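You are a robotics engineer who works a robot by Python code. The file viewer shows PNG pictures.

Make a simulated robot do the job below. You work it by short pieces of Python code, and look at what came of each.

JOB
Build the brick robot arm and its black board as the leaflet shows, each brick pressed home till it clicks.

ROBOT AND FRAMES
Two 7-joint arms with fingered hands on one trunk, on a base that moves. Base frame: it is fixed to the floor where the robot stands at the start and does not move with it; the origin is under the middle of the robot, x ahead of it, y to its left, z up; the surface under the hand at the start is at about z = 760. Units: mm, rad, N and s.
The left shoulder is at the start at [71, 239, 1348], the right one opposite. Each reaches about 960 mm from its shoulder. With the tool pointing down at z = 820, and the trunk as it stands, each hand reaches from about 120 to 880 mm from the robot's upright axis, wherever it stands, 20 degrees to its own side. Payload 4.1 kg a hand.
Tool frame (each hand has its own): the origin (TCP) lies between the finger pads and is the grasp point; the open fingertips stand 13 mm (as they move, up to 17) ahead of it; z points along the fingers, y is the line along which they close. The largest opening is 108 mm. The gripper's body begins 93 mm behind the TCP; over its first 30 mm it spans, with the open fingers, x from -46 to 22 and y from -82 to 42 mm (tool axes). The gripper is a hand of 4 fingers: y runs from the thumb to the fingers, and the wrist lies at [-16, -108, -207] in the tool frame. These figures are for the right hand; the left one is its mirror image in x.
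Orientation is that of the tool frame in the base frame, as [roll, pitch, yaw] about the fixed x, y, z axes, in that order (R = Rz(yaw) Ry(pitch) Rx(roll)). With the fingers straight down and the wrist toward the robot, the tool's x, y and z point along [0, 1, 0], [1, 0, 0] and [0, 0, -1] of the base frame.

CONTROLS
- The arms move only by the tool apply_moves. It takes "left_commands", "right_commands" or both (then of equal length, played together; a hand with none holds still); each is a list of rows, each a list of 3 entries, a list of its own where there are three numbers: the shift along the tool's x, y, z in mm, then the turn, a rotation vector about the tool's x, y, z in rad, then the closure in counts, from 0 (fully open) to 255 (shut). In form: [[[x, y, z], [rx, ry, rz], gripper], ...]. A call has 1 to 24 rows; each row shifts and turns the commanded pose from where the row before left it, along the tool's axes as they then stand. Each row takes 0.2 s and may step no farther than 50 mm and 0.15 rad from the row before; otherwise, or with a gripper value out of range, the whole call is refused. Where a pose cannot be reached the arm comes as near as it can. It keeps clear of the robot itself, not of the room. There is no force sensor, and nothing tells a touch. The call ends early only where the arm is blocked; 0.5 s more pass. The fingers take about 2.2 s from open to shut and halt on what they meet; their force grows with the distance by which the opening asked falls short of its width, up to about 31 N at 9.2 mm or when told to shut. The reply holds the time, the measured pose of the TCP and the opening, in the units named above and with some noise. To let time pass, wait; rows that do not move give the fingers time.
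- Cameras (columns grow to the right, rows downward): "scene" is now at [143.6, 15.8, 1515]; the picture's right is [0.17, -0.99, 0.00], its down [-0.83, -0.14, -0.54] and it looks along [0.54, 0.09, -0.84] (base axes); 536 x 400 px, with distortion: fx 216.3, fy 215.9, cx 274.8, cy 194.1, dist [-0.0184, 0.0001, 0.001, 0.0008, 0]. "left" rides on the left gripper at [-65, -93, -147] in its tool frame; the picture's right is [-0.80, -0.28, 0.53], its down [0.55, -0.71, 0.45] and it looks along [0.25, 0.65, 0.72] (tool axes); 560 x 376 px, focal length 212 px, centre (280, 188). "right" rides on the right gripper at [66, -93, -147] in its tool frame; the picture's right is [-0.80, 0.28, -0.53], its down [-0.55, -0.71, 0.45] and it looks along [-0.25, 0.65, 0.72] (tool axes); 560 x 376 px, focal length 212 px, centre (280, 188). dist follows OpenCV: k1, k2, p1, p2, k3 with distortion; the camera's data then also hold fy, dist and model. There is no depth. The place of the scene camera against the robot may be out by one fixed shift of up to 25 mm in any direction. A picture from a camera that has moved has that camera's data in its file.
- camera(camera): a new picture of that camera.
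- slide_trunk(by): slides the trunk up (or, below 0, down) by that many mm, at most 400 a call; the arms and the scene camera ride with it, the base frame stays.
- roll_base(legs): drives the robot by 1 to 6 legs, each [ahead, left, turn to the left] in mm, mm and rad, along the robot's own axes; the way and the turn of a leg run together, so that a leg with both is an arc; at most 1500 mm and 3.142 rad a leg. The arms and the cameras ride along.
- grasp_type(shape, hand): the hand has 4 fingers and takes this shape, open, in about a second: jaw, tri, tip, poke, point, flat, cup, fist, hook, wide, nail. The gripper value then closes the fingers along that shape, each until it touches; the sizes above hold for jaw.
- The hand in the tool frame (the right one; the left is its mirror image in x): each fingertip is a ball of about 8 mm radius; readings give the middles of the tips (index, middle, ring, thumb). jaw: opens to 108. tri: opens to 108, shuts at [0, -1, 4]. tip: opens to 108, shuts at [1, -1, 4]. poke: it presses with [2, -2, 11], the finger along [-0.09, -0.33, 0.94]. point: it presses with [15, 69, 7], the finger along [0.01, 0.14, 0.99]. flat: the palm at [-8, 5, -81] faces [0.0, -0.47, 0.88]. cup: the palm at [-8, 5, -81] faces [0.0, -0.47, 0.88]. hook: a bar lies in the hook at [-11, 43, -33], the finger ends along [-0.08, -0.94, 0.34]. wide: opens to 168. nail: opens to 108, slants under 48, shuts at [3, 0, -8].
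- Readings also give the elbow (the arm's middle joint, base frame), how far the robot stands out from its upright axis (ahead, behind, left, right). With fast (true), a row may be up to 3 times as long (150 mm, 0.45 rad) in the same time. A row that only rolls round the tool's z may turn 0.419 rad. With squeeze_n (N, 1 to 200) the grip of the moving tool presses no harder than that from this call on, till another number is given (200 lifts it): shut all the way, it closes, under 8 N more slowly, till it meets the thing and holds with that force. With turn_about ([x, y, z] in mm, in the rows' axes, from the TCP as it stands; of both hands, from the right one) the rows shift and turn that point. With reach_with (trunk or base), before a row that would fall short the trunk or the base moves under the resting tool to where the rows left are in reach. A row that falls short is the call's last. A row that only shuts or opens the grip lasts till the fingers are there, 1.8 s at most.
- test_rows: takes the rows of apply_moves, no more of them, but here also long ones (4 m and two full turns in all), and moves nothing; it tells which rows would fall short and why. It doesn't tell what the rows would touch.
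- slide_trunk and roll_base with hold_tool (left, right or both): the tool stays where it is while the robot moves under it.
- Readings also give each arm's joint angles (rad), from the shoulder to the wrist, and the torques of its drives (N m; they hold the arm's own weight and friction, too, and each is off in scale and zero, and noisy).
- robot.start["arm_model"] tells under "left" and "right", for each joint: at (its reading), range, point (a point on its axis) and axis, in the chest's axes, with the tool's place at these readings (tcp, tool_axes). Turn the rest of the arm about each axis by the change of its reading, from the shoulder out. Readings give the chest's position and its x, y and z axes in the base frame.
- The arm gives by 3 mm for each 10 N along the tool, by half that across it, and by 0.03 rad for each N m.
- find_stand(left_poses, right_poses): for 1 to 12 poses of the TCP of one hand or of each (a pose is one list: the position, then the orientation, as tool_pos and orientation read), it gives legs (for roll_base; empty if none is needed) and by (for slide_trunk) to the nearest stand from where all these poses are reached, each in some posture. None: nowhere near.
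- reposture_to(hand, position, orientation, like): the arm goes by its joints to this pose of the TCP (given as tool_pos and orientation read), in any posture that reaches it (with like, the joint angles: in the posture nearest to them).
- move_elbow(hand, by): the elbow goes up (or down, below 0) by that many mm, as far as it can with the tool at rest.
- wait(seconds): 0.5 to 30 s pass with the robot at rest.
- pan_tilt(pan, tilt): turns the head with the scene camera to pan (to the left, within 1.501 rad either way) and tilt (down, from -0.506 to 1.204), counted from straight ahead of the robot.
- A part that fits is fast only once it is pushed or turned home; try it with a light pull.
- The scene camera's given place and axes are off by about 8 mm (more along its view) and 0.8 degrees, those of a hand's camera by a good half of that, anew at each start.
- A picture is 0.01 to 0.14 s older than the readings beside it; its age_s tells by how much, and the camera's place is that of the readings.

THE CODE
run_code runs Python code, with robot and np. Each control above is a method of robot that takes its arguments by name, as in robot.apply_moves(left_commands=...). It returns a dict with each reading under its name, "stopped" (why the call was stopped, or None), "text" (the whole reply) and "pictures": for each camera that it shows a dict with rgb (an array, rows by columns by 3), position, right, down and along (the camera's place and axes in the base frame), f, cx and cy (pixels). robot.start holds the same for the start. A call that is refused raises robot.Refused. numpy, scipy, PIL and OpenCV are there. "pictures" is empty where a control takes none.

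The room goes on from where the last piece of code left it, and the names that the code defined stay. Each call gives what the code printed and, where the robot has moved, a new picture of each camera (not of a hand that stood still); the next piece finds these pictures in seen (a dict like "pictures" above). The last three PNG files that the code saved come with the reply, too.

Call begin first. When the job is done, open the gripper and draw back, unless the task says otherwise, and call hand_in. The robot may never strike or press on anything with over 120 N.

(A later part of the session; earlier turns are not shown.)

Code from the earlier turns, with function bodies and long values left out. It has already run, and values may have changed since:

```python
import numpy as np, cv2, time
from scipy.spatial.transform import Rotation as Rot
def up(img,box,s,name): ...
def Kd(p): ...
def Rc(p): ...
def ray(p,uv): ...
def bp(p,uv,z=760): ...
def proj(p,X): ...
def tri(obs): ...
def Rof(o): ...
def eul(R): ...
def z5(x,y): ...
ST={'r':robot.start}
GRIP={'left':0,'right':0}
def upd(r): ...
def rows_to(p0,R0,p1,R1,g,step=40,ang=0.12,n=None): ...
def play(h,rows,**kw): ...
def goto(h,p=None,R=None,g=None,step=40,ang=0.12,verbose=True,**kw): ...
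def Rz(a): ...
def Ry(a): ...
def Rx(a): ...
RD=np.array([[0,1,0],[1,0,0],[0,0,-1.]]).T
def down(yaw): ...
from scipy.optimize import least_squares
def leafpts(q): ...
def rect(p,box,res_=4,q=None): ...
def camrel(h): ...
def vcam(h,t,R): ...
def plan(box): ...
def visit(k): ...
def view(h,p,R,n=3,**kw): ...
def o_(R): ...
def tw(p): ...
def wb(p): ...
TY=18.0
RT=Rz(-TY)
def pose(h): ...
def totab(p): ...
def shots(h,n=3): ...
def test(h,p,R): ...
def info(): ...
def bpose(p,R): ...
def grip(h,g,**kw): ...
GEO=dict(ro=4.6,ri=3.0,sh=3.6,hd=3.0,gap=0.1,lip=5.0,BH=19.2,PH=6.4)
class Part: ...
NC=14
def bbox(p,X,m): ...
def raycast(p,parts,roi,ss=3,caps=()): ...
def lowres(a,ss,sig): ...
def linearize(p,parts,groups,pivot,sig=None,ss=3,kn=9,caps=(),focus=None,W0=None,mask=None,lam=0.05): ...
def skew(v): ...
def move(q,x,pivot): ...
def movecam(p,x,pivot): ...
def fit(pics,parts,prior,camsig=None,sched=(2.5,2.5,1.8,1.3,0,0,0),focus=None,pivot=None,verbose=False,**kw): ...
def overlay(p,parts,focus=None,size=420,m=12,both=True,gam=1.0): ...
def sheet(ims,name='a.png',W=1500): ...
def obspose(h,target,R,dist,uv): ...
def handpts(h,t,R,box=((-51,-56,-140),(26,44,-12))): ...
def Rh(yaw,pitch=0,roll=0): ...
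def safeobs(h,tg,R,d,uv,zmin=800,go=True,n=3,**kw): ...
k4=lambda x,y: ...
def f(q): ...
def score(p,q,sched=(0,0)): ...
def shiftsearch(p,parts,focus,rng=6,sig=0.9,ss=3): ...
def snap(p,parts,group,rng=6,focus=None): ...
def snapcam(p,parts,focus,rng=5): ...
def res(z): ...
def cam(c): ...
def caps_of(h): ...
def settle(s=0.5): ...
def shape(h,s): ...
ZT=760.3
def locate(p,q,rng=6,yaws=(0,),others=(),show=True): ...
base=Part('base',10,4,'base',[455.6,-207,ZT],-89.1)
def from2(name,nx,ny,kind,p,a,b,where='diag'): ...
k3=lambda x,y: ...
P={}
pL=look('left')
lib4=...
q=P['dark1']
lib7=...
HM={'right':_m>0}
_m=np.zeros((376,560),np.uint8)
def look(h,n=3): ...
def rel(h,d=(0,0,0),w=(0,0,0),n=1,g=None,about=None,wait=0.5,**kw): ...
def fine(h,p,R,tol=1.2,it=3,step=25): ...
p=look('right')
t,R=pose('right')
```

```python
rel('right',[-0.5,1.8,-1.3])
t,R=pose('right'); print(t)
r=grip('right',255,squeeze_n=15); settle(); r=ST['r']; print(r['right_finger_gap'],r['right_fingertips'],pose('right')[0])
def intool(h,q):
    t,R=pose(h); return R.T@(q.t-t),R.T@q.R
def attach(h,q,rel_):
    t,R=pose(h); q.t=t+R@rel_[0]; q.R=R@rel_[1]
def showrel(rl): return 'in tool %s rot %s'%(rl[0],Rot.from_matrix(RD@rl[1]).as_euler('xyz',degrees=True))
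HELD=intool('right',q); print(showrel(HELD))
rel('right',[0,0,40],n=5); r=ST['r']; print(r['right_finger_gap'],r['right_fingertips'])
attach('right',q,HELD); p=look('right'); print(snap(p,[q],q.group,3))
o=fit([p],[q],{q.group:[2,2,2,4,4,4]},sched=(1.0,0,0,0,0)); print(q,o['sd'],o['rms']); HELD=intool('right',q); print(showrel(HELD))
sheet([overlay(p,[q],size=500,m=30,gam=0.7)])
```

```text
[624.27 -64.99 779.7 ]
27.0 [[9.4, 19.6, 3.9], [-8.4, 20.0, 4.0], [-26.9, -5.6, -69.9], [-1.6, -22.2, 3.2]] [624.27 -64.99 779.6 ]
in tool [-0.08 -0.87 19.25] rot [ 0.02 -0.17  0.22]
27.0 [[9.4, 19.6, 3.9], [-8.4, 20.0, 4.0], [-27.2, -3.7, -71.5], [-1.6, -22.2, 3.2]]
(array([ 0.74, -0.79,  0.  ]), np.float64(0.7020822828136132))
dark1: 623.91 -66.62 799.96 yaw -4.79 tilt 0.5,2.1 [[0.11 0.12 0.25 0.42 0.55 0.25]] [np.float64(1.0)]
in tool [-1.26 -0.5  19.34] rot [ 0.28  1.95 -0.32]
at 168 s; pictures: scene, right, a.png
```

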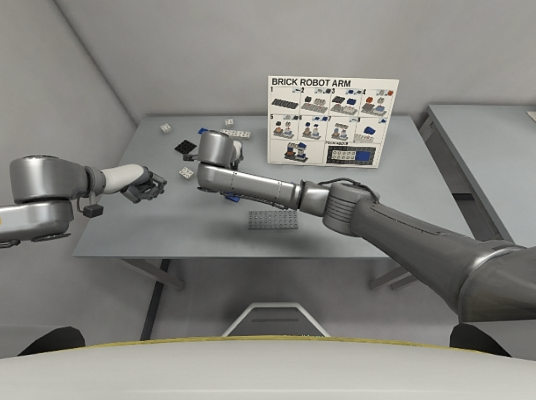

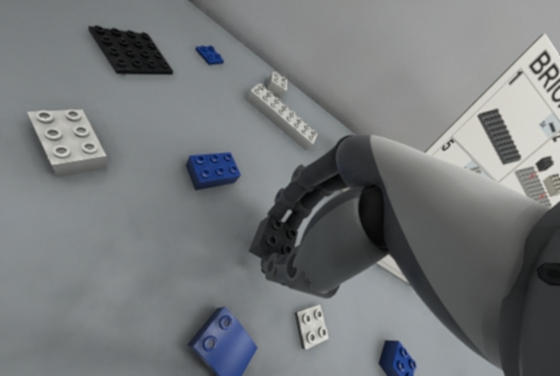

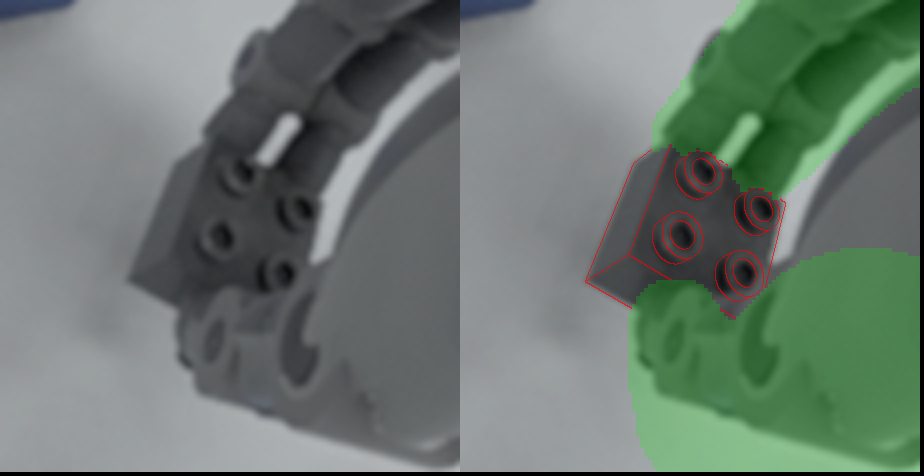

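```python
SLOT={'dark1':(-48,6.4),'w24':(32,6.4),'blkpl':(-48,25.6),'b23':(40,25.6),'orange':(-48,32.0),'w22a':(32,44.8),'dark2':(-48,51.2),'w22b':(32,64.0),'b22':(-48,70.4),'bluepl':(32,83.2),'w28':(0,89.6),'slope':(40,108.8)}
def slotpose(name,q=None):
    x,z=SLOT[name]; t=base.t+base.R@[x,0,z]; R=base.R
    if q is not None:
        ks=(0,90,180,270) if q.nx==q.ny else ((0,) if q.kind=='slope' else (0,180))
        R=min([base.R@Rz(k) for k in ks],key=lambda R_:Rot.from_matrix(R_.T@q.R).magnitude())
    return t,R
def toolfor(rl,t,R): Rt=R@rl[1].T; return t-Rt@rl[0],Rt
def err(q):
    t,R=slotpose(q.name,q); return q.t-t,Rot.from_matrix(q.R@R.T).as_rotvec(degrees=True)
BUILT=[base]
ts,Rs=slotpose('dark1',q); tt,Rt=toolfor(HELD,ts,Rs)
goto('right',tt+[0,0,45],Rt)
fine('right',tt+[0,0,14],Rt)
OBS_R=Rh(-70,35,25)
print(test('left',[535,-60,835],OBS_R))
goto('left',[530,0,870],OBS_R); goto('left',[535,-60,835],OBS_R); settle(); info()
attach('right',q,HELD); pR=look('right'); pL=look('left')
sheet([overlay(pp,BUILT+[q],focus=[q.name],size=600,m=35,gam=0.7) for pp in(pR,pL)])
```

```text
right at [ 452.97 -157.59  830.4 ] err [-1.69  0.06 -0.64] rot [-2. -4. -0.] gap 27.0
right fine 1 err [-0.93  0.76 -0.44] [-0.22 -0.03 -0.13]
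every row is in reach
left at [531.26  -2.39 869.4 ] err [ 1.26 -2.39 -0.6 ] rot [-0.  1.  4.] gap 0.0
left at [532.7  -62.68 837.4 ] err [-2.3  -2.68  2.4 ] rot [-1.  1. -7.] gap 0.0
base [   2.61 -214.61    0.  ] 0.6211283417517564 chest [   6.28 -211.07 1248.  ] t 175.0
left [532.96 -62.87 837.3 ] rpy [ 24.91 -35.06 -70.34] elb [137.12 308.74 995.6 ] q [0.138, 0.888, -0.859, 1.916, -0.246, 0.017, 0.552] fist 0.0
right [ 453.73 -156.89  799.6 ] rpy [-0.52 -1.98  1.11] elb [ 283.17 -497.03  926.8 ] q [0.524, 0.251, -1.34, 1.965, -0.131, -1.744, 1.457] tri 27.5
at 175 s; pictures: scene, right, left, a.png
```

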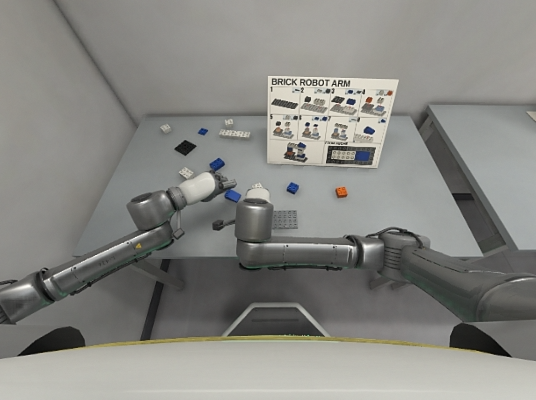

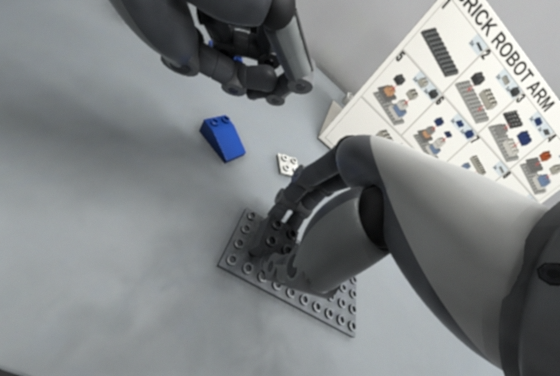

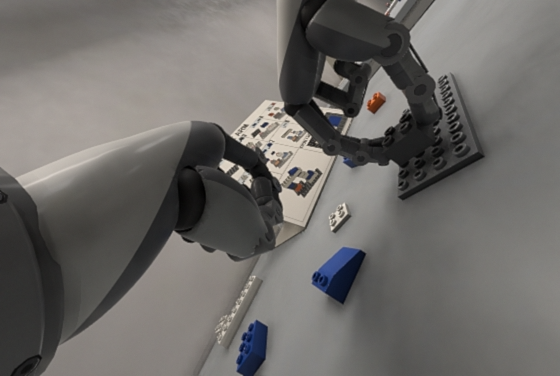

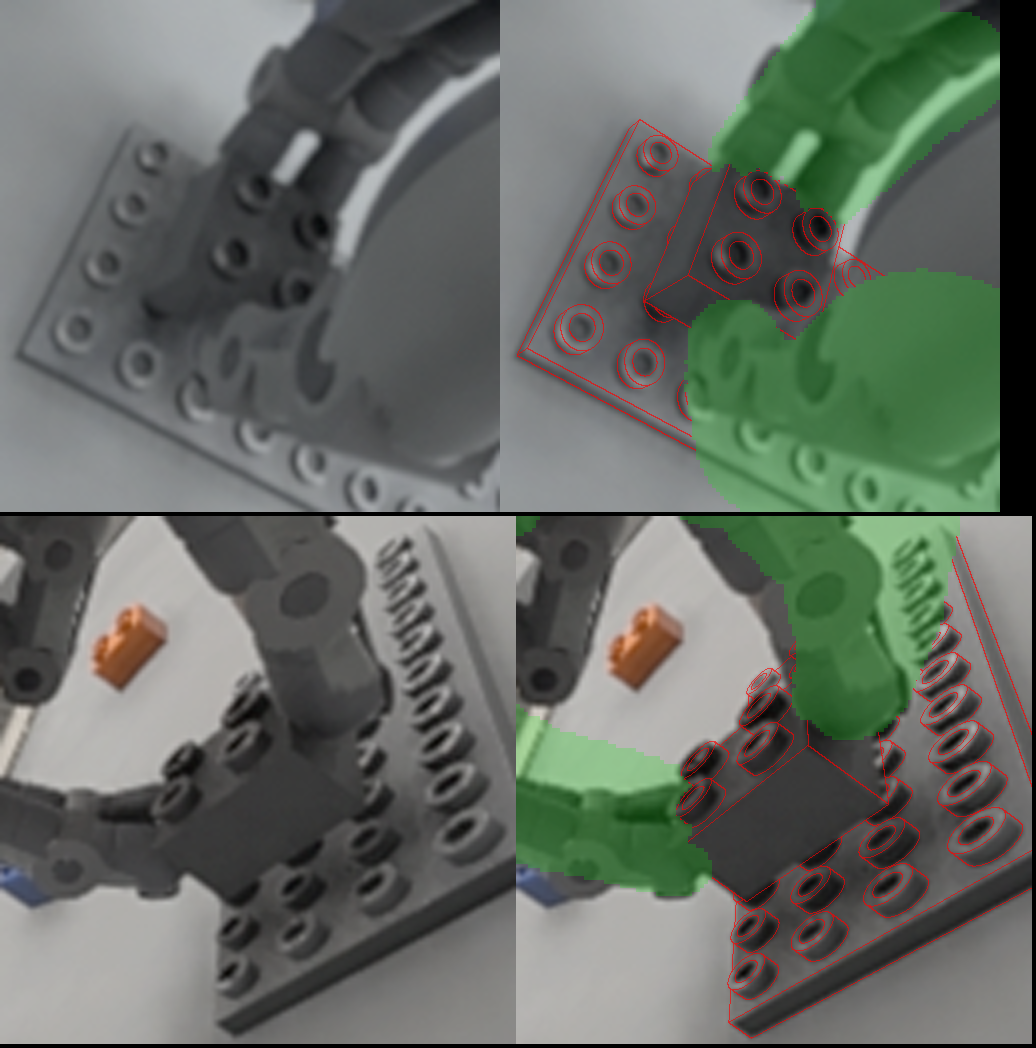

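```python
lib8=r'''
def caps_of(h):
    t,R=pose(h); sg=np.array([1 if h=='right' else -1,1,1]); out=[]
    for i,tp in enumerate(ST['r'][h+'_fingertips']):
        tp=np.array(tp,float)
        path=[(0,0,0,9),(0,10,-10,10),(0,22,-26,11.5),(0,33,-50,13)] if i<3 else [(0,0,0,9.5),(-1,-5,-11,11.5),(-2,-9,-24,14),(-4,-10,-45,16),(-6,-2,-70,26)]
        if i<3 and tp[2]<-30: path=[(0,0,0,10),(0,20,0,11)]
        path=np.array(path,float)
        for a,b in zip(path[:-1],path[1:]):
            for s in(0,0.33,0.67): c=a+(b-a)*s; out.append((t+R@(tp+c[:3]*sg),c[3]))
    return out
def upright(p,c,w=110,hgt=80,px=640):
    a=np.array(c,float)-p['position']; d=np.linalg.norm(a); a/=d; r=np.cross(a,[0,0,1.]); r/=np.linalg.norm(r); dn=np.cross(a,r)
    f=px*d/w; H_=int(px*hgt/w)
    v=dict(position=p['position'],right=r,down=dn,along=a,f=f,cx=(px-1)/2,cy=(H_-1)/2,hand=p['hand'])
    Hm=Kd(p)[0]@Rc(p).T@Rc(v)@np.linalg.inv(Kd(v)[0])
    v['rgb']=cv2.warpPerspective(p['rgb'],Hm,(px,H_),flags=cv2.INTER_LANCZOS4|cv2.WARP_INVERSE_MAP)
    return v
def show(p,parts,c,w=110,hgt=80,px=520,gam=0.75,lines=True):
    v=upright(p,c,w,hgt,px); im=(255*(v['rgb']/255.)**gam).astype(np.uint8)
    if not lines: return im
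    L=raycast(v,parts,(0,0,px,im.shape[0]),1)['L']; L[(L>=0)&(L%NC==10)]-=1
    e=np.zeros(L.shape,bool); e[:,1:]|=L[:,1:]!=L[:,:-1]; e[1:]|=L[1:]!=L[:-1]
    o=im.copy(); o[e]=(0.4*o[e]+0.6*np.array([255,0,0])).astype(np.uint8)
    return np.hstack([im,o])
def relfit(pics,q,qs=(1.5,1.5,1.5,2,2,2),snapq=False,bs=(2,2,0.02,0.02,0.02,1.5),sched=(0,0,0,0),rng=3,focus=None):
    for b in BUILT: b.group='base'
    q.group=q.name; parts=BUILT+[q]; fb=focus or [b.name for b in BUILT]
    for p in pics:
        dx,s=snapcam(p,parts,fb+([] if snapq else [q.name]),rng)
    if snapq: print('snap',snap(pics[0],parts,q.group,snapq))
    o=fit(pics,parts,{'base':bs,q.name:qs},camsig=(1.0,0.25),sched=sched,focus=fb+[q.name])
    e,w=err(q); print(q.name,'err',e,'rot',w,'rms',[float(x) for x in o['rms'] if x is not None],'last',np.abs(o['last'][1]-o['last'][0]).max().round(2),'| base',base.t[:2],round(base.yaw,2))
    return o
'''
open('lib8.py','w').write(lib8); exec(lib8)
t0=time.time()
pR=look('right'); pL=look('left')
o=relfit([pR,pL],q); print(o['sd'],o['x'],time.time()-t0)
o=relfit([pR,pL],q)
for pp in (pR,pL):
    q2=q.copy(); o=fit([dict(pp)],BUILT+[q2],{q.name:[1,1,1,2,2,2]},sched=(0,0,0)); print(pp['hand'],err(q2),o['sd'])
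sheet([show(pp,BUILT+[q],q.t) for pp in(pR,pL)])
```

```text
dark1 err [-0.24  1.03 14.7 ] rot [-0.52 -1.75  0.87] rms [1.38, 1.16] last 0.07 | base [ 455.35 -206.5 ] -89.14
[[0.67 0.64 0.03 0.02 0.02 0.16]
 [0.68 0.67 0.11 0.2  0.19 0.33]
 [0.67 0.64 0.17 0.07 0.1  0.16]
 [0.67 0.64 0.07 0.03 0.04 0.16]] [[-0.22  0.5  -0.   -0.    0.   -0.04]
 [ 0.18  0.9   1.13 -0.31 -1.71  0.97]
 [-0.01 -0.54 -1.27  0.1  -0.04  0.02]
 [-0.13  0.25 -0.24  0.03  0.01 -0.07]] 12.67582392692566
dark1 err [-0.23  1.1  14.72] rot [-0.39 -1.77  0.96] rms [1.37, 1.16] last 0.09 | base [ 455.45 -206.51] -89.14
right (array([-0.19,  1.1 , 14.82]), array([-1.55, -1.72, -0.18])) [[0.58 0.34 0.77 0.97 1.16 0.78]]
left (array([ 0.04,  0.63, 14.55]), array([-0.48, -1.99,  1.01])) [[0.2  0.4  0.15 0.17 0.17 0.25]]
at 175 s; pictures: a.png
```

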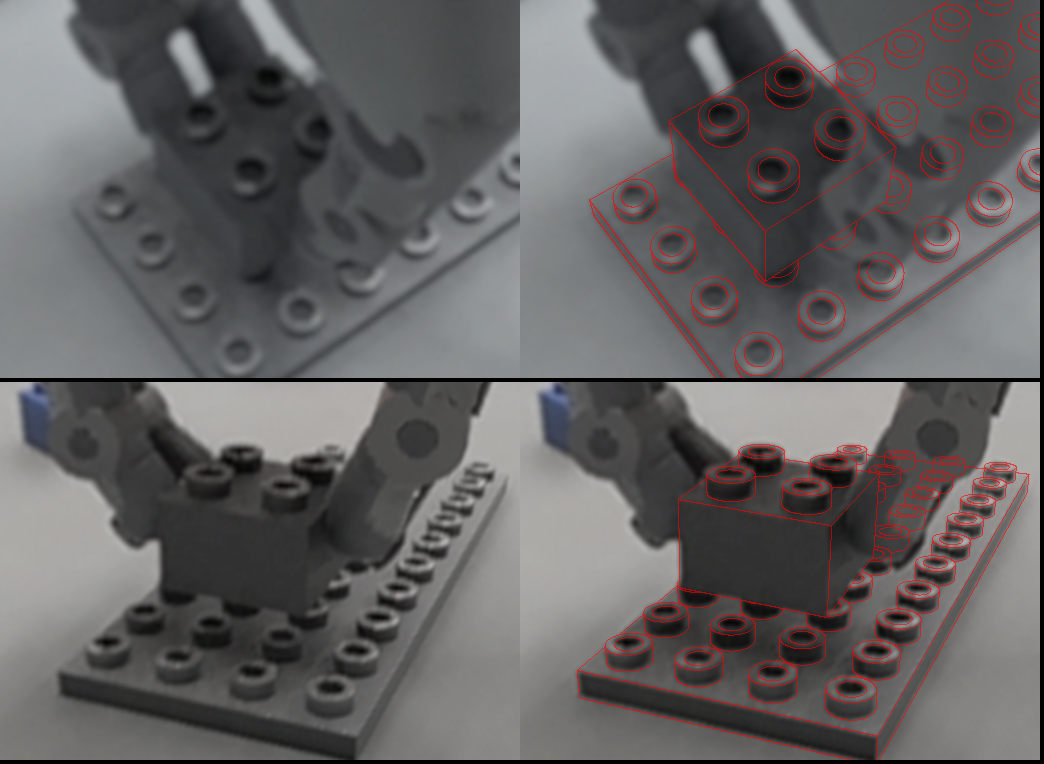

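```python
def measure(h,q,**kw):
    global pR,pL,HELD
    pR=look('right'); pL=look('left'); o=relfit([pR,pL],q,**kw); HELD=intool(h,q); return o
def correct(h,q,z,n=2,rot=True,meas=True,**kw):
    e,w=err(q); d=-e+[0,0,z]; w=-w if rot else 0*w
    piv=q.t.copy(); rel(h,d,w,n=n,about=piv); move(q,np.r_[d,np.radians(w)],piv)
    print('tcp',pose(h)[0])
    if meas: measure(h,q,**kw)
correct('right',q,7)
correct('right',q,5.5)
sheet([show(pp,BUILT+[q],q.t) for pp in(pR,pL)])
```

```text
tcp [ 456.41 -156.71  792.6 ]
dark1 err [-0.16  1.24  7.57] rot [-0.65  0.37 -0.61] rms [1.61, 1.21] last 0.09 | base [ 455.28 -206.52] -89.15
tcp [ 456.75 -159.87  789.3 ]
dark1 err [ 0.94 -0.14  4.55] rot [ 0.28 -0.01  0.54] rms [1.46, 1.06] last 0.06 | base [ 454.68 -206.11] -89.2
at 178 s; pictures: scene, right, a.png
```

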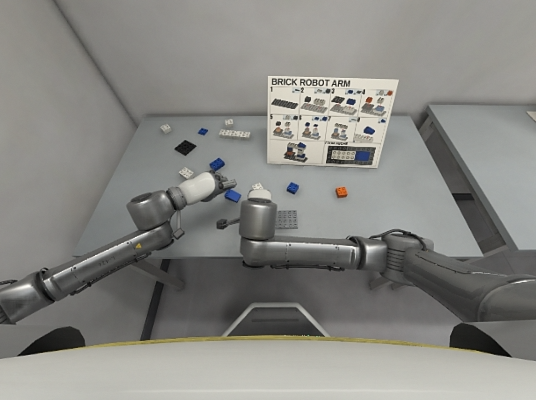

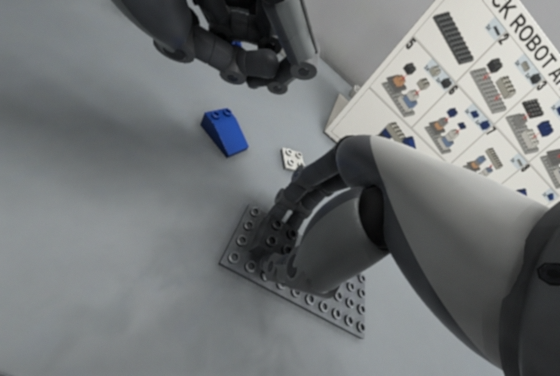

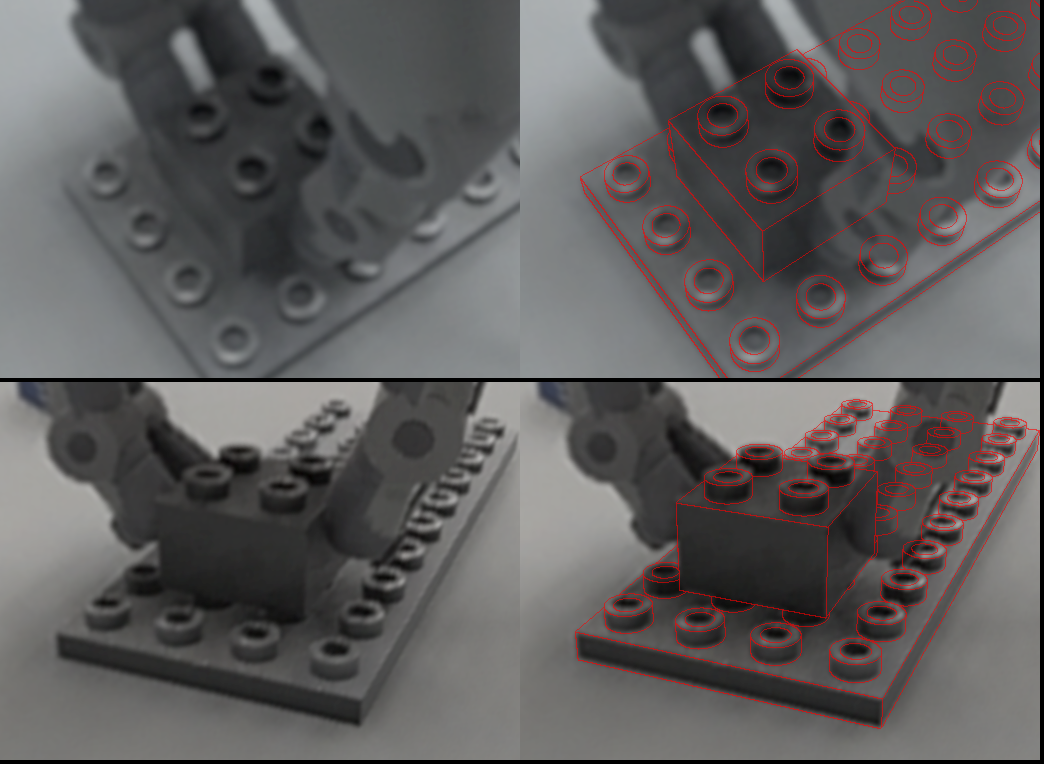

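```python
AM=robot.start['arm_model']
def fk(h,qs):
    m=AM[h]; R=np.eye(3); t=np.zeros(3); pts=[];axs=[]
    for i in range(7):
        a=R@np.array(m['axis'][i]); a/=np.linalg.norm(a); pt=R@np.array(m['point'][i])+t; pts.append(pt);axs.append(a)
        dR=Rot.from_rotvec(a*(qs[i]-m['at'][i])).as_matrix(); R=dR@R; t=dR@(t-pt)+pt
    return R@np.array(m['tcp'])+t,np.array(pts),np.array(axs)
def torq(h,n=3):
    return np.mean([settle()[h+'_joint torques'] for i in range(n)],0)
def force(h,tau0,n=2):
    tau=torq(h,n); r=ST['r']; tcp,pts,axs=fk(h,r[h+'_joint angles'])
    J=np.cross(axs,(tcp-pts)/1000); wts=np.array([1,1,1,1,3,3,3.])
    F=np.linalg.lstsq(J*wts[:,None],(tau-tau0)*wts,rcond=None)[0]
    return RT@np.array(r['chest axes']).T@F
tau0=torq('right')
correct('right',q,2.0,rot=False); print('F',force('right',tau0),showrel(HELD),ST['r']['right_finger_gap'])
sheet([show(pp,BUILT+[q],q.t) for pp in(pL,)])
```

```text
tcp [ 455.39 -159.22  788.  ]
dark1 err [ 0.92 -0.3   3.91] rot [-0.68  0.48  0.78] rms [1.41, 1.13] last 1.28 | base [ 454.33 -205.75] -89.09
F [-0.85 -0.44 -2.38] in tool [ 0.91 -1.02 17.4 ] rot [-1.53  0.99  0.42] 27.4
at 182 s; pictures: scene, a.png
```

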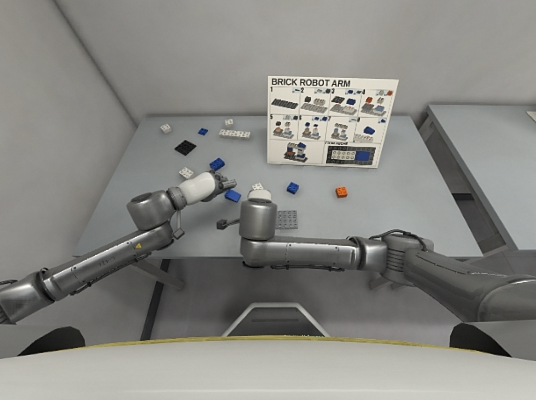

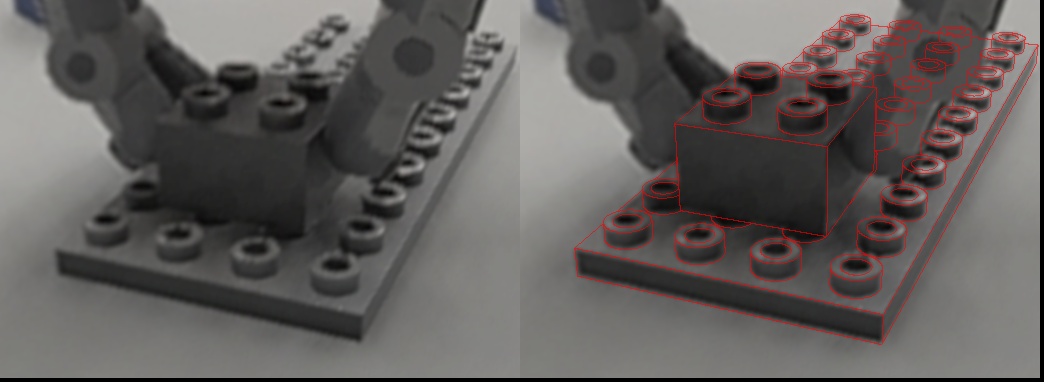

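```python
pL0=pL
rel('right',[-1.0,0.2,-1.0],n=2); q.t+=[-0.5,0,-1]
measure('right',q); print('F',force('right',tau0),showrel(HELD),ST['r']['right_finger_gap'],pose('right')[0])
def imshift(a,b,box):
    x0,y0,x1,y1=box; f=lambda p:cv2.cvtColor(p['rgb'][y0:y1,x0:x1],cv2.COLOR_RGB2GRAY).astype(np.float32)
    w=np.eye(2,3,dtype=np.float32); cc,w=cv2.findTransformECC(f(a),f(b),w,cv2.MOTION_TRANSLATION); return w[:,2]
print('plate',imshift(pL0,pL,(440,140,490,185)),'slope',imshift(pL0,pL,(305,240,372,310)))
sheet([show(pp,BUILT+[q],q.t) for pp in(pL,)])
```

```text
dark1 err [-0.05  0.04  3.39] rot [0.07 0.29 0.7 ] rms [1.45, 1.18] last 0.03 | base [ 454.5  -206.02] -88.61
F [-0.29 -0.15 -3.35] in tool [ 0.9  -1.98 17.92] rot [-0.78  0.9   0.82] 27.4 [ 455.1  -159.12  788.  ]
plate [ 0.53 -0.65] slope [0.04 0.01]
at 184 s; pictures: scene, a.png
```

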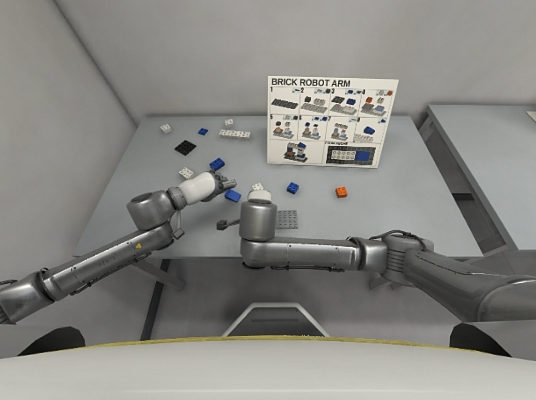

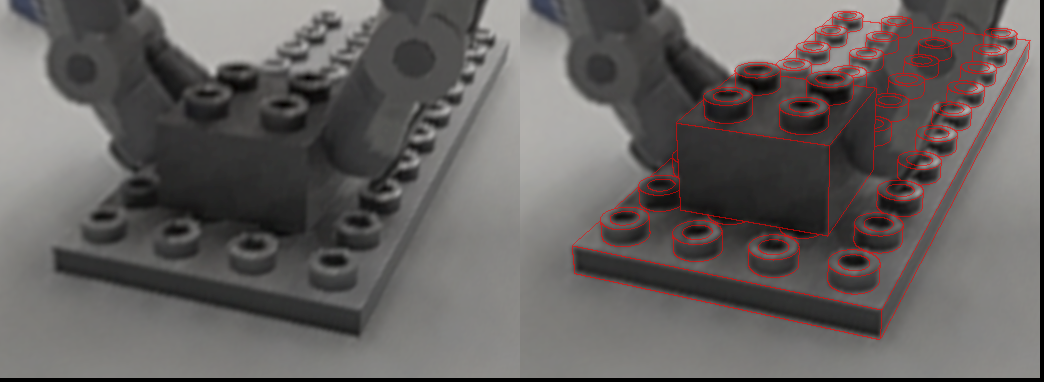

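```python
grip('right',255,squeeze_n=30)
ims=[]
def zscan(p,q,zs):
    ts,Rs=slotpose(q.name,q); out=[]
    for z in zs:
        c=q.copy(); c.t=ts+[0,0,z]; c.R=Rs
        out.append(linearize(p,BUILT+[c],[c.group],c.t,focus=[q.name],caps=p['caps'])['rms'])
    return np.array(out)
for i in range(4):
    rel('right',[0,0,-1.5],n=1); F=force('right',tau0,1); pl_=look('left',2)
    print(i,'F',F,'tcp',pose('right')[0],ST['r']['right_finger_gap'],ST['r']['right_fingertips'][0],ST['r']['right_fingertips'][3])
    ims.append(show(pl_,[],q.t,w=90,hgt=65,px=370,lines=False))
sheet(ims)
```

```text
0 F [-0.56 -1.7  -4.18] tcp [ 455.36 -159.31  787.7 ] 24.4 [8.8, 19.4, 3.6] [-1.6, -22.2, 3.2]
1 F [-0.02 -0.44 -8.54] tcp [ 455.48 -159.25  787.7 ] 24.1 [8.8, 19.4, 3.6] [-1.6, -22.2, 3.2]
2 F [ 1.17  1.19 -9.66] tcp [ 455.74 -159.43  783.8 ] 24.1 [10.9, 19.7, 4.1] [-1.6, -22.2, 3.2]
3 F [ 0.68  0.56 -9.96] tcp [ 455.67 -158.99  783.8 ] 24.1 [8.9, 20.4, 4.1] [-1.1, -22.1, 2.4]
at 192 s; pictures: scene, right, a.png
```

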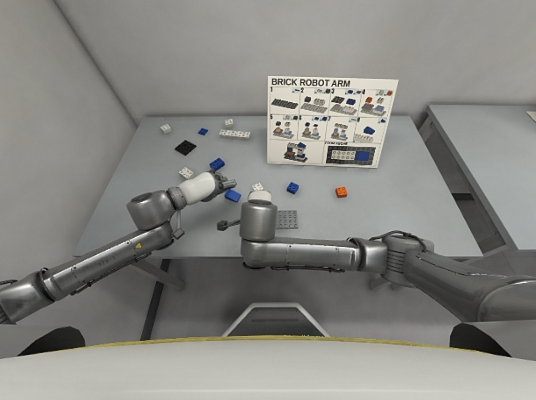

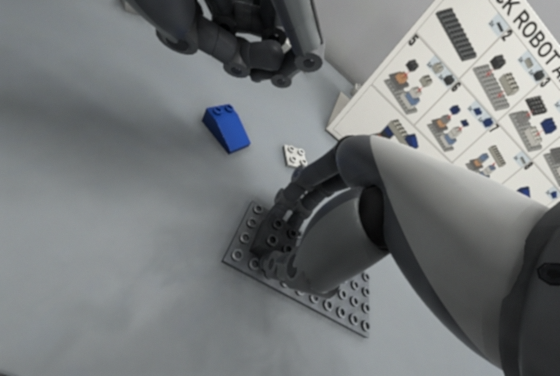

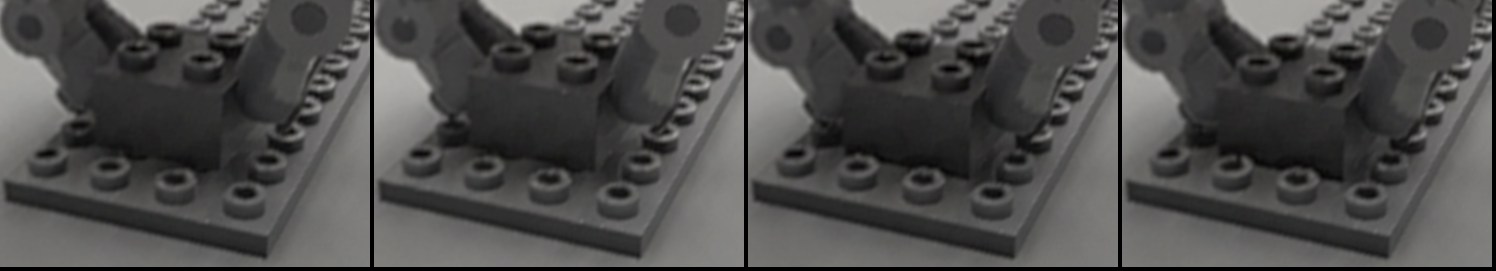

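```python
q.t[2]-=3; measure('right',q)
for i in range(3):
    rel('right',[0,0,-1.5],n=1); F=force('right',tau0,1)
    print(i,'F',F,'tcp',pose('right')[0],ST['r']['right_finger_gap'],ST['r']['right_fingertips'][0],ST['r']['right_fingertips'][3])
measure('right',q); print(showrel(HELD))
sheet([show(pp,BUILT+[q],q.t) for pp in(pL,)])
```

```text
dark1 err [-0.08 -0.02  0.05] rot [-0.18  0.2   0.25] rms [1.29, 1.12] last 0.07 | base [ 454.24 -206.43] -89.11
0 F [  0.59   0.96 -11.57] tcp [ 455.67 -158.99  783.6 ] 24.4 [8.9, 20.4, 4.1] [-1.1, -22.1, 2.4]
1 F [  0.25   0.61 -13.49] tcp [ 455.8  -158.93  783.4 ] 24.5 [8.9, 20.4, 4.1] [-1.1, -22.1, 2.4]
2 F [  1.11   2.28 -17.94] tcp [ 455.26 -158.96  783.  ] 24.4 [10.3, 20.0, 3.4] [-1.1, -22.1, 2.4]
dark1 err [-0.07  0.    0.05] rot [-0.13  0.4   0.41] rms [1.32, 1.08] last 0.06 | base [ 454.27 -206.95] -89.1
in tool [-0.25 -2.04 16.23] rot [-1.16  1.23  0.2 ]
at 197 s; pictures: scene, a.png
```

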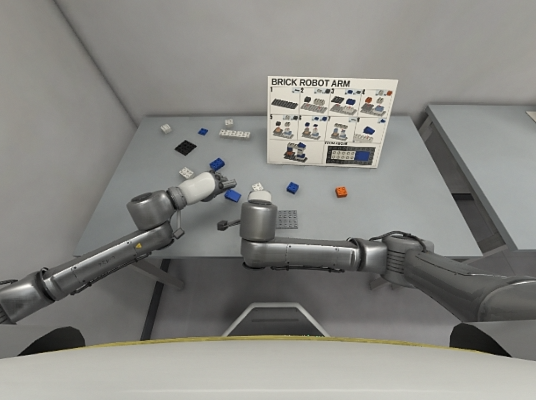

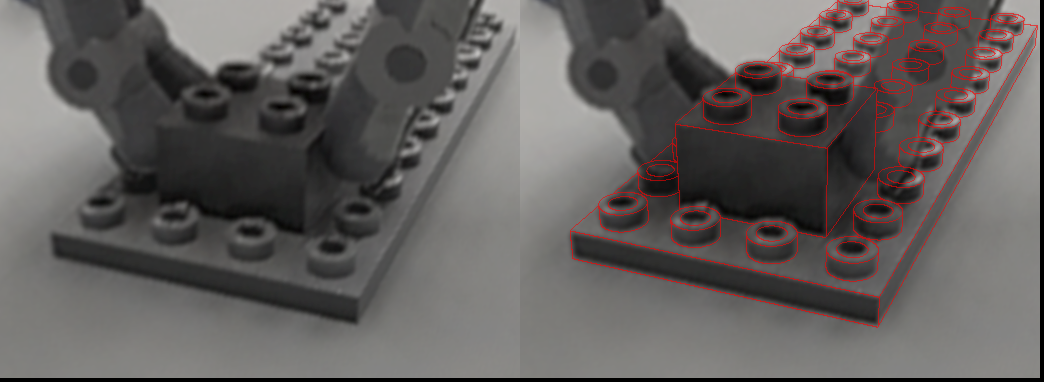

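```python
rel('right',[0,0,5.0],n=2); print(force('right',tau0,1),pose('right')[0])
grip('right',140); settle(); print(ST['r']['right_finger_gap'],pose('right')[0])
rel('right',[0,0,50],n=5)
measure('right',q)
def commit(q):
    q.t,q.R=slotpose(q.name,q); q.group='base'; BUILT.append(q)
sheet([show(pp,BUILT+[q],q.t) for pp in(pR,pL)])
commit(q)
```

```text
[-1.95 -0.24 -7.31] [ 455.17 -159.88  784.  ]
51.4 [ 454.98 -159.5   784.1 ]
dark1 err [1.76 0.74 0.03] rot [ 0.54 -0.95  2.01] rms [2.97, 4.12] last 0.46 | base [ 454.35 -206.92] -89.41
at 203 s; pictures: scene, right, a.png
```

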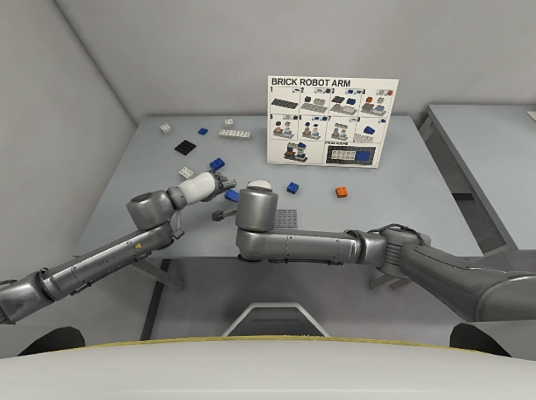

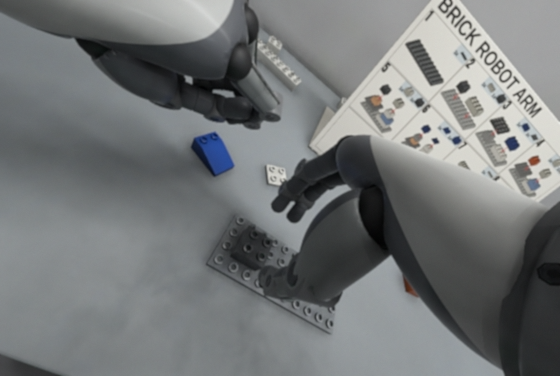

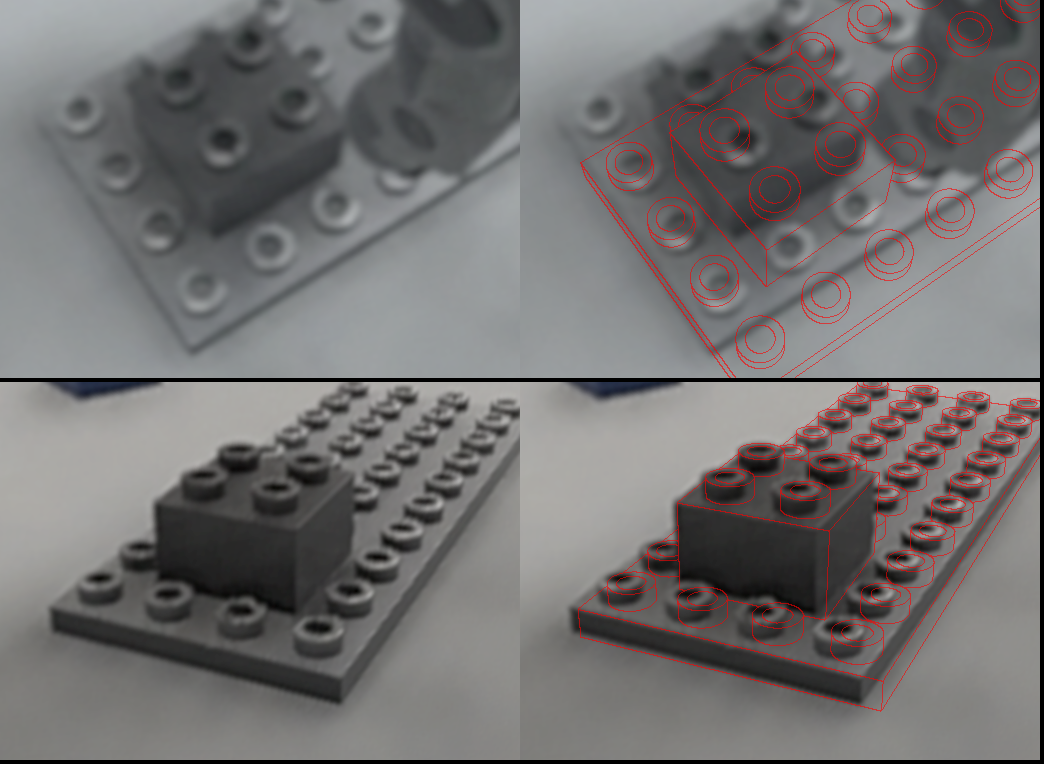

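```python
def relocate(pics,yaws=(0,),rng=8,cs=(0.8,0.2),focus=None):
    for b in BUILT: b.group='base'
    best=None
    for dy in yaws:
        cp=[b.copy() for b in BUILT]
        for b in cp: move(b,np.r_[0,0,0,0,0,np.radians(dy)],base.t)
        dx,s=snap(pics[0],cp,'base',rng,focus=focus)
        if best is None or s>best[0]: best=(s,cp,dy,dx)
    for b,c in zip(BUILT,best[1]): b.t,b.R=c.t,c.R
    o=fit(pics,BUILT,{'base':(4,4,0.02,0.02,0.02,4)},camsig=cs,sched=(1.5,1.1,0,0,0),focus=focus)
    print('score %.2f'%best[0],best[2],best[3],base,[float(x) for x in o['rms'] if x is not None],np.abs(o['last']).max().round(2)); return o
pR=look('right'); pL=look('left')
relocate([pR,pL],yaws=(-10,-8,-6,-4,-2,0,2,4),rng=12)
sheet([show(pp,BUILT,q.t) for pp in(pR,pL)])
```

```text
score 0.63 -2 [6.78 0.93 0.  ] base: 460.09 -205.87 760.30 yaw -91.15 tilt -0.0,-0.0 [1.78, 1.92] 0.03
at 203 s; pictures: a.png
```

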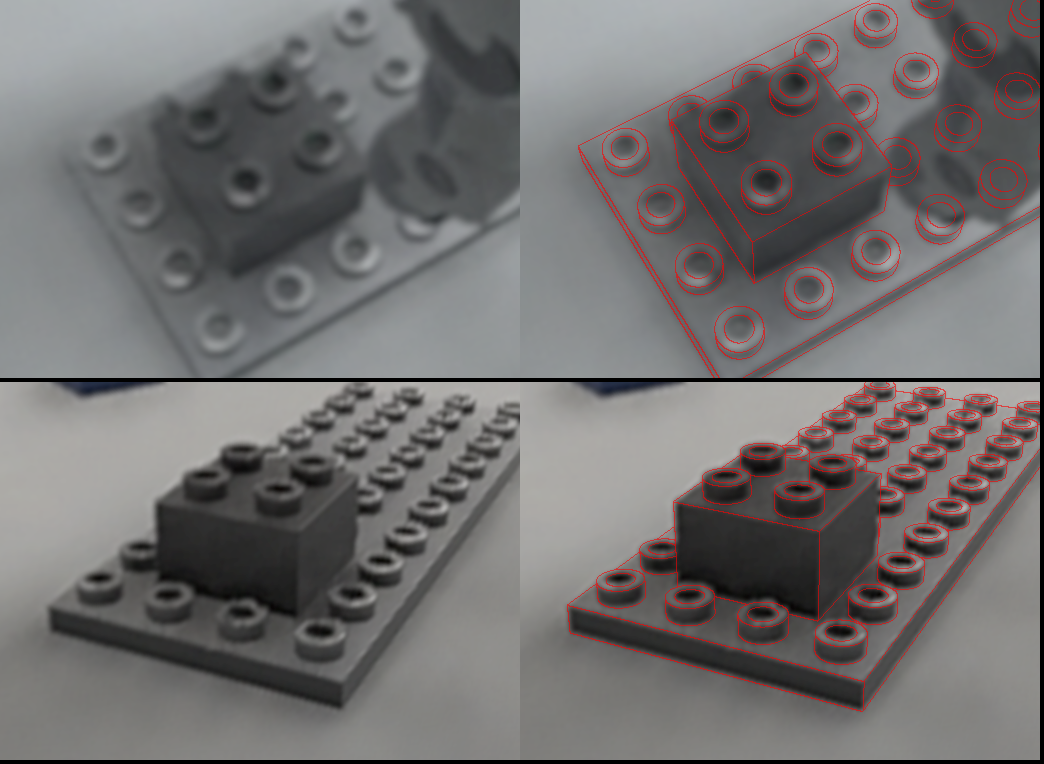

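```python
def drive(u=None,w=None):
    b=ST['r']['robot x, y, heading']; c=RT@[b[0],b[1],0]; hd=np.degrees(b[2])-TY
    d=Rz(-hd)@np.array([0 if u is None else u-c[0],0 if w is None else w-c[1],0])
    r=upd(robot.roll_base(legs=[[float(d[0]),float(d[1]),0]])); settle(); info(); return r
goto('right',[440,-200,930],down(0)); goto('right',[380,-500,960],down(0))
goto('left',[520,0,900],Rh(-60,20,15)); goto('left',[480,60,950],down(-40))
shape('left','tri')
info()
drive(u=230)
```

```text
right at [ 440.97 -201.    928.7 ] err [ 0.97 -1.   -1.3 ] rot [ 3.  4. -5.] gap 48.9
right at [ 409.92 -334.76  946.3 ] err [ 29.92 165.24 -13.7 ] rot [ 2.  4. -3.] gap 48.9
left at [521.46   1.74 897.5 ] err [ 1.46  1.74 -2.5 ] rot [-3. -5.  6.] gap 0.0
left at [479.58  61.2  949.5 ] err [-0.42  1.2  -0.5 ] rot [-3. -1.  0.] gap 0.0
base [   2.61 -214.61    0.  ] 0.6211283417517564 chest [   6.54 -211.26 1248.2 ] t 210.0
left [479.93  61.29 949.6 ] rpy [  0.06  -0.15 -40.16] elb [ 201.51  390.75 1282.3 ] q [0.934, 1.566, -1.45, 2.443, 0.677, -0.593, 0.812] tri 101.0
right [ 408.97 -335.08  945.3 ] rpy [-0.11  0.21 -0.34] elb [ 118.18 -379.28  875.4 ] q [0.047, -0.136, -0.595, 2.515, -0.489, -2.014, 0.255] tri 48.9
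base [ 223.25 -214.48    0.  ] 0.6211283417517564 chest [ 229.67 -211.21 1247.6 ] t 212.8
left [702.18  61.84 950.7 ] rpy [  0.06  -0.26 -40.05] elb [ 426.9  390.6 1280.7] q [0.934, 1.566, -1.45, 2.443, 0.677, -0.593, 0.812] tri 105.1
right [ 632.27 -335.82  945.6 ] rpy [-0.11  0.21 -0.23] elb [ 342.12 -381.28  872.7 ] q [0.047, -0.136, -0.595, 2.513, -0.487, -2.014, 0.257] tri 48.9
at 213 s; pictures: scene, right, left
```

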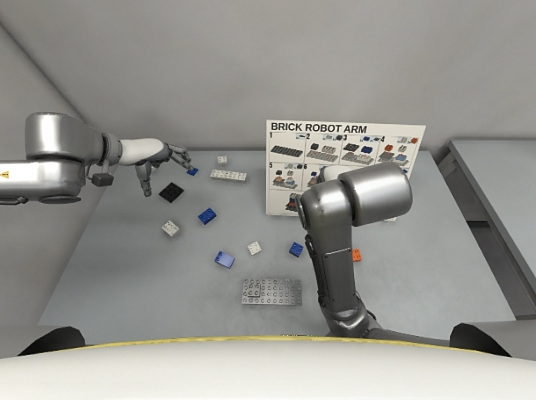

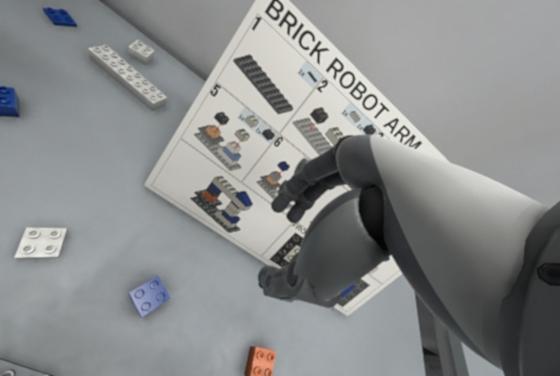

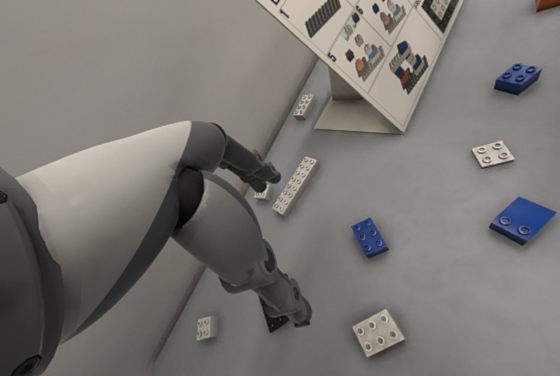

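```python
_goto0=goto
def goto(h,p=None,R=None,g=None,step=40,ang=0.12,verbose=True,**kw):
    p0,R0=pose(h); p=p0 if p is None else np.array(p,float); R=R0 if R is None else R
    g=GRIP[h] if g is None else g
    if np.linalg.norm(p-p0)>30 or Rot.from_matrix(R0.T@R).magnitude()>0.15:
        msg=test(h,p,R)
        if 'every row is in reach' not in msg: raise RuntimeError(msg)
    r=_goto0(h,p,R,g,step,ang,verbose,**kw)
    if r.get('stopped') or np.linalg.norm(pose(h)[0]-p)>12: raise RuntimeError('short: '+r['text'][:600])
    e=RT@r[h+'_elbow']
    if e[2]<930 or e[1]>380: print('!! elbow',h,e)
    return r
def elbow(h,by):
    r=upd(robot.move_elbow(hand=h,by=by)); print(h,'elbow',RT@r[h+'_elbow'],r[h+'_joint angles'],pose(h)[0]); return r
r=elbow('right',200); print(r['text'][:300]); info()
```

```text
right elbow [ 340.89 -385.09  874.1 ] [0.047, -0.136, -0.595, 2.515, -0.489, -2.014, 0.255] [ 631.96 -335.82  945.7 ]
time_s: 213.2
left_tool_pos: [648.4, 275.7, 950.9]
left_orientation: [3.137, -0.001, 1.186]
left_finger_gap: 105.1
left_shape: tri
left_fingertips: [[-9.9, 60.0, 4.3], [8.6, 61.3, 4.1], [26.8, -7.8, -59.6], [7.1, -61.5, 2.3]]
left_joint angles: [0.934, 1.566, -1.45, 2.443, 0.677, -0.593, 0.812]
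left
base [ 223.15 -214.45    0.  ] 0.6211283417517564 chest [ 229.36 -211.21 1247.6 ] t 213.2
left [701.86  61.84 950.9 ] rpy [  0.06  -0.26 -40.05] elb [ 426.9  390.6 1280.7] q [0.934, 1.566, -1.45, 2.443, 0.677, -0.593, 0.812] tri 105.1
right [ 631.96 -335.82  945.7 ] rpy [-0.11  0.21 -0.23] elb [ 340.89 -385.09  874.1 ] q [0.047, -0.136, -0.595, 2.515, -0.489, -2.014, 0.255] tri 48.9
at 213 s; pictures: scene
```

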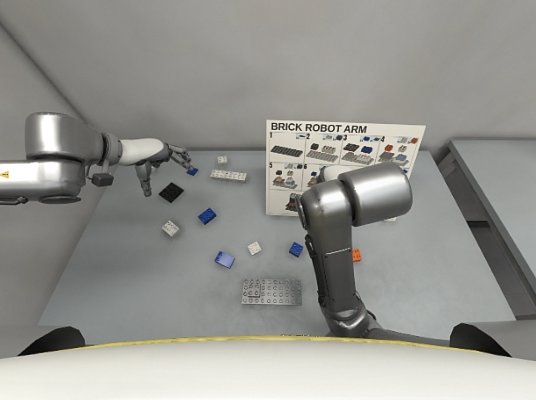

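```python
goto('right',[650,-250,900],down(0)); info()
elbow('right',200)
for tg,R in [([620,-700,900],down(0)),([600,-650,880],down(20))]: print(test('right',tg,R))
```

```text
right at [ 652.82 -251.23  901.6 ] err [ 2.82 -1.23  1.6 ] rot [-7.  4. -4.] gap 48.9
!! elbow right [ 365.03 -424.37  872.3 ]
base [ 223.25 -214.48    0.  ] 0.6211283417517564 chest [ 229.38 -210.49 1248.  ] t 214.3
left [702.17  62.16 950.7 ] rpy [  0.06  -0.26 -40.05] elb [ 426.9  390.6 1280.7] q [0.93, 1.564, -1.45, 2.443, 0.672, -0.593, 0.813] tri 105.1
right [ 652.82 -251.23  901.6 ] rpy [-0.4   0.21 -0.23] elb [ 365.03 -424.37  872.3 ] q [0.119, -0.007, -0.845, 2.293, -0.443, -1.916, 0.658] tri 48.9
right elbow [ 444.55 -514.87  894.5 ] [0.337, 0.257, -1.038, 2.353, -0.201, -2.012, 1.07] [ 652.47 -251.01  900.8 ]
right hand would fall short: row 2, 3, 4, 5 (row 2: the arm would meet the robot's body; short by 19.0 mm and 0.0 rad; another posture of the arm reaches the last pose; with reach_with the robot looks for a place from which the rows are in reach)
right hand would fall short: row 2, 3, 4, 5 (row 2: the arm would meet the robot's body; short by 25.0 mm and 0.017 rad; another posture of the arm reaches the last pose; with reach_with the robot looks for a place from which the rows are in reach)
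at 215 s; pictures: scene, right
```

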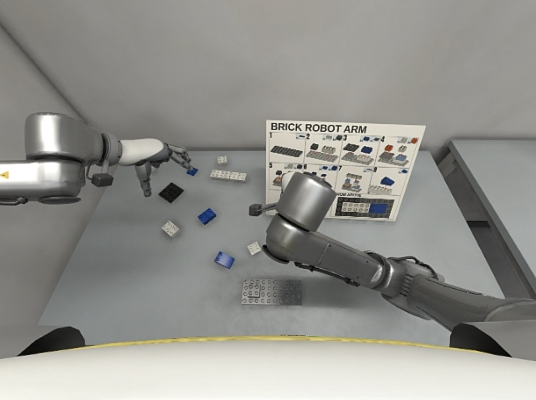

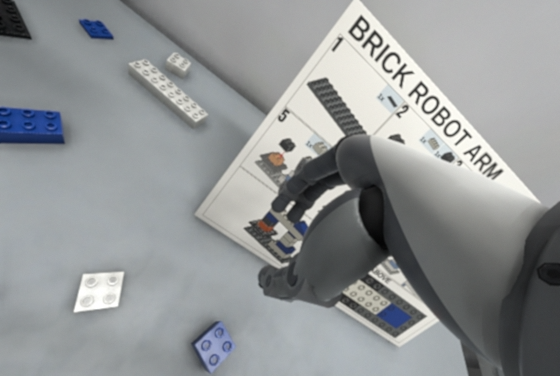

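```python
def fkR(h,qs):
    m=AM[h]; R=np.eye(3); t=np.zeros(3); pts=[]
    for i in range(7):
        a=R@np.array(m['axis'][i]); a/=np.linalg.norm(a); pt=R@np.array(m['point'][i])+t; pts.append(pt)
        dR=Rot.from_rotvec(a*(qs[i]-m['at'][i])).as_matrix(); R=dR@R; t=dR@(t-pt)+pt
    return R@np.array(m['tcp'])+t,R@np.array(m['tool_axes']).T,np.array(pts)
def chest():
    r=ST['r']; return RT@np.array(r['chest position']),RT@np.array(r['chest axes']).T
def postures(h,p,R,ch=None,zs=range(850,1450,60)):
    c,C=chest() if ch is None else (np.array(ch,float),np.eye(3))
    rg=np.array(AM[h]['range']); out=[]
    for z in zs:
      for q0 in ([0.5,1.2,-1.1,2.0,0.3,-1.1,1.2],[0.3,0.4,-0.8,1.9,0,-1.6,1.0]):
        def f(q):
            t,Rr,pts=fkR(h,q); return np.r_[c+C@t-p,200*Rot.from_matrix(C@Rr@R.T).as_rotvec(),0.05*((c+C@pts[3])[2]-z)]
        s=least_squares(f,q0,bounds=(rg[:,0]+0.03,rg[:,1]-0.03),max_nfev=60)
        if np.abs(s.fun[:6]).max()<1.5 and abs(s.fun[6])<1.5:
            out.append((c+C@fkR(h,s.x)[2][3],s.x)); break
    return out
for pit in (0,30):
    print('pitch',pit)
    for e,q_ in postures('right',np.array([650,-250,900.]),Rh(0,pit)): print(e,q_)
```

```text
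pitch 0
[ 358.26 -417.46  870.54] [ 0.1  -0.02 -0.84  2.28 -0.45 -1.9   0.64]
[ 416.44 -484.43  883.58] [ 0.25  0.17 -0.97  2.32 -0.28 -1.98  0.93]
[ 558.2  -584.64  990.9 ] [ 0.68  0.52 -1.34  2.42  0.12 -1.98  1.61]
[ 590.27 -593.05 1030.  ] [ 0.81  0.57 -1.46  2.44  0.21 -1.94  1.77]
[ 629.85 -594.   1090.  ] [ 0.99  0.62 -1.62  2.46  0.3  -1.86  1.98]
[ 660.48 -582.15 1150.  ] [ 1.18  0.64 -1.79  2.47  0.37 -1.77  2.16]
[ 682.87 -558.47 1210.  ] [ 1.37  0.62 -1.96  2.48  0.42 -1.67  2.34]
[ 696.42 -522.22 1270.02] [ 1.55  0.57 -2.13  2.48  0.45 -1.54  2.52]
[ 698.75 -470.35 1330.  ] [ 1.74  0.48 -2.3   2.48  0.46 -1.4   2.72]
[ 682.71 -393.96 1389.35] [ 1.95  0.33 -2.48  2.47  0.42 -1.22  2.97]
pitch 30
[ 263.49 -490.58  868.07] [-0.13  0.17 -1.03  2.21 -0.96 -1.28  0.92]
[ 431.36 -578.57  910.  ] [ 0.32  0.44 -1.4   2.25 -0.8  -1.71  1.35]
[ 532.99 -586.12  970.  ] [ 0.63  0.51 -1.68  2.28 -0.64 -1.94  1.66]
at 215 s; pictures: none, as the robot has not moved
```

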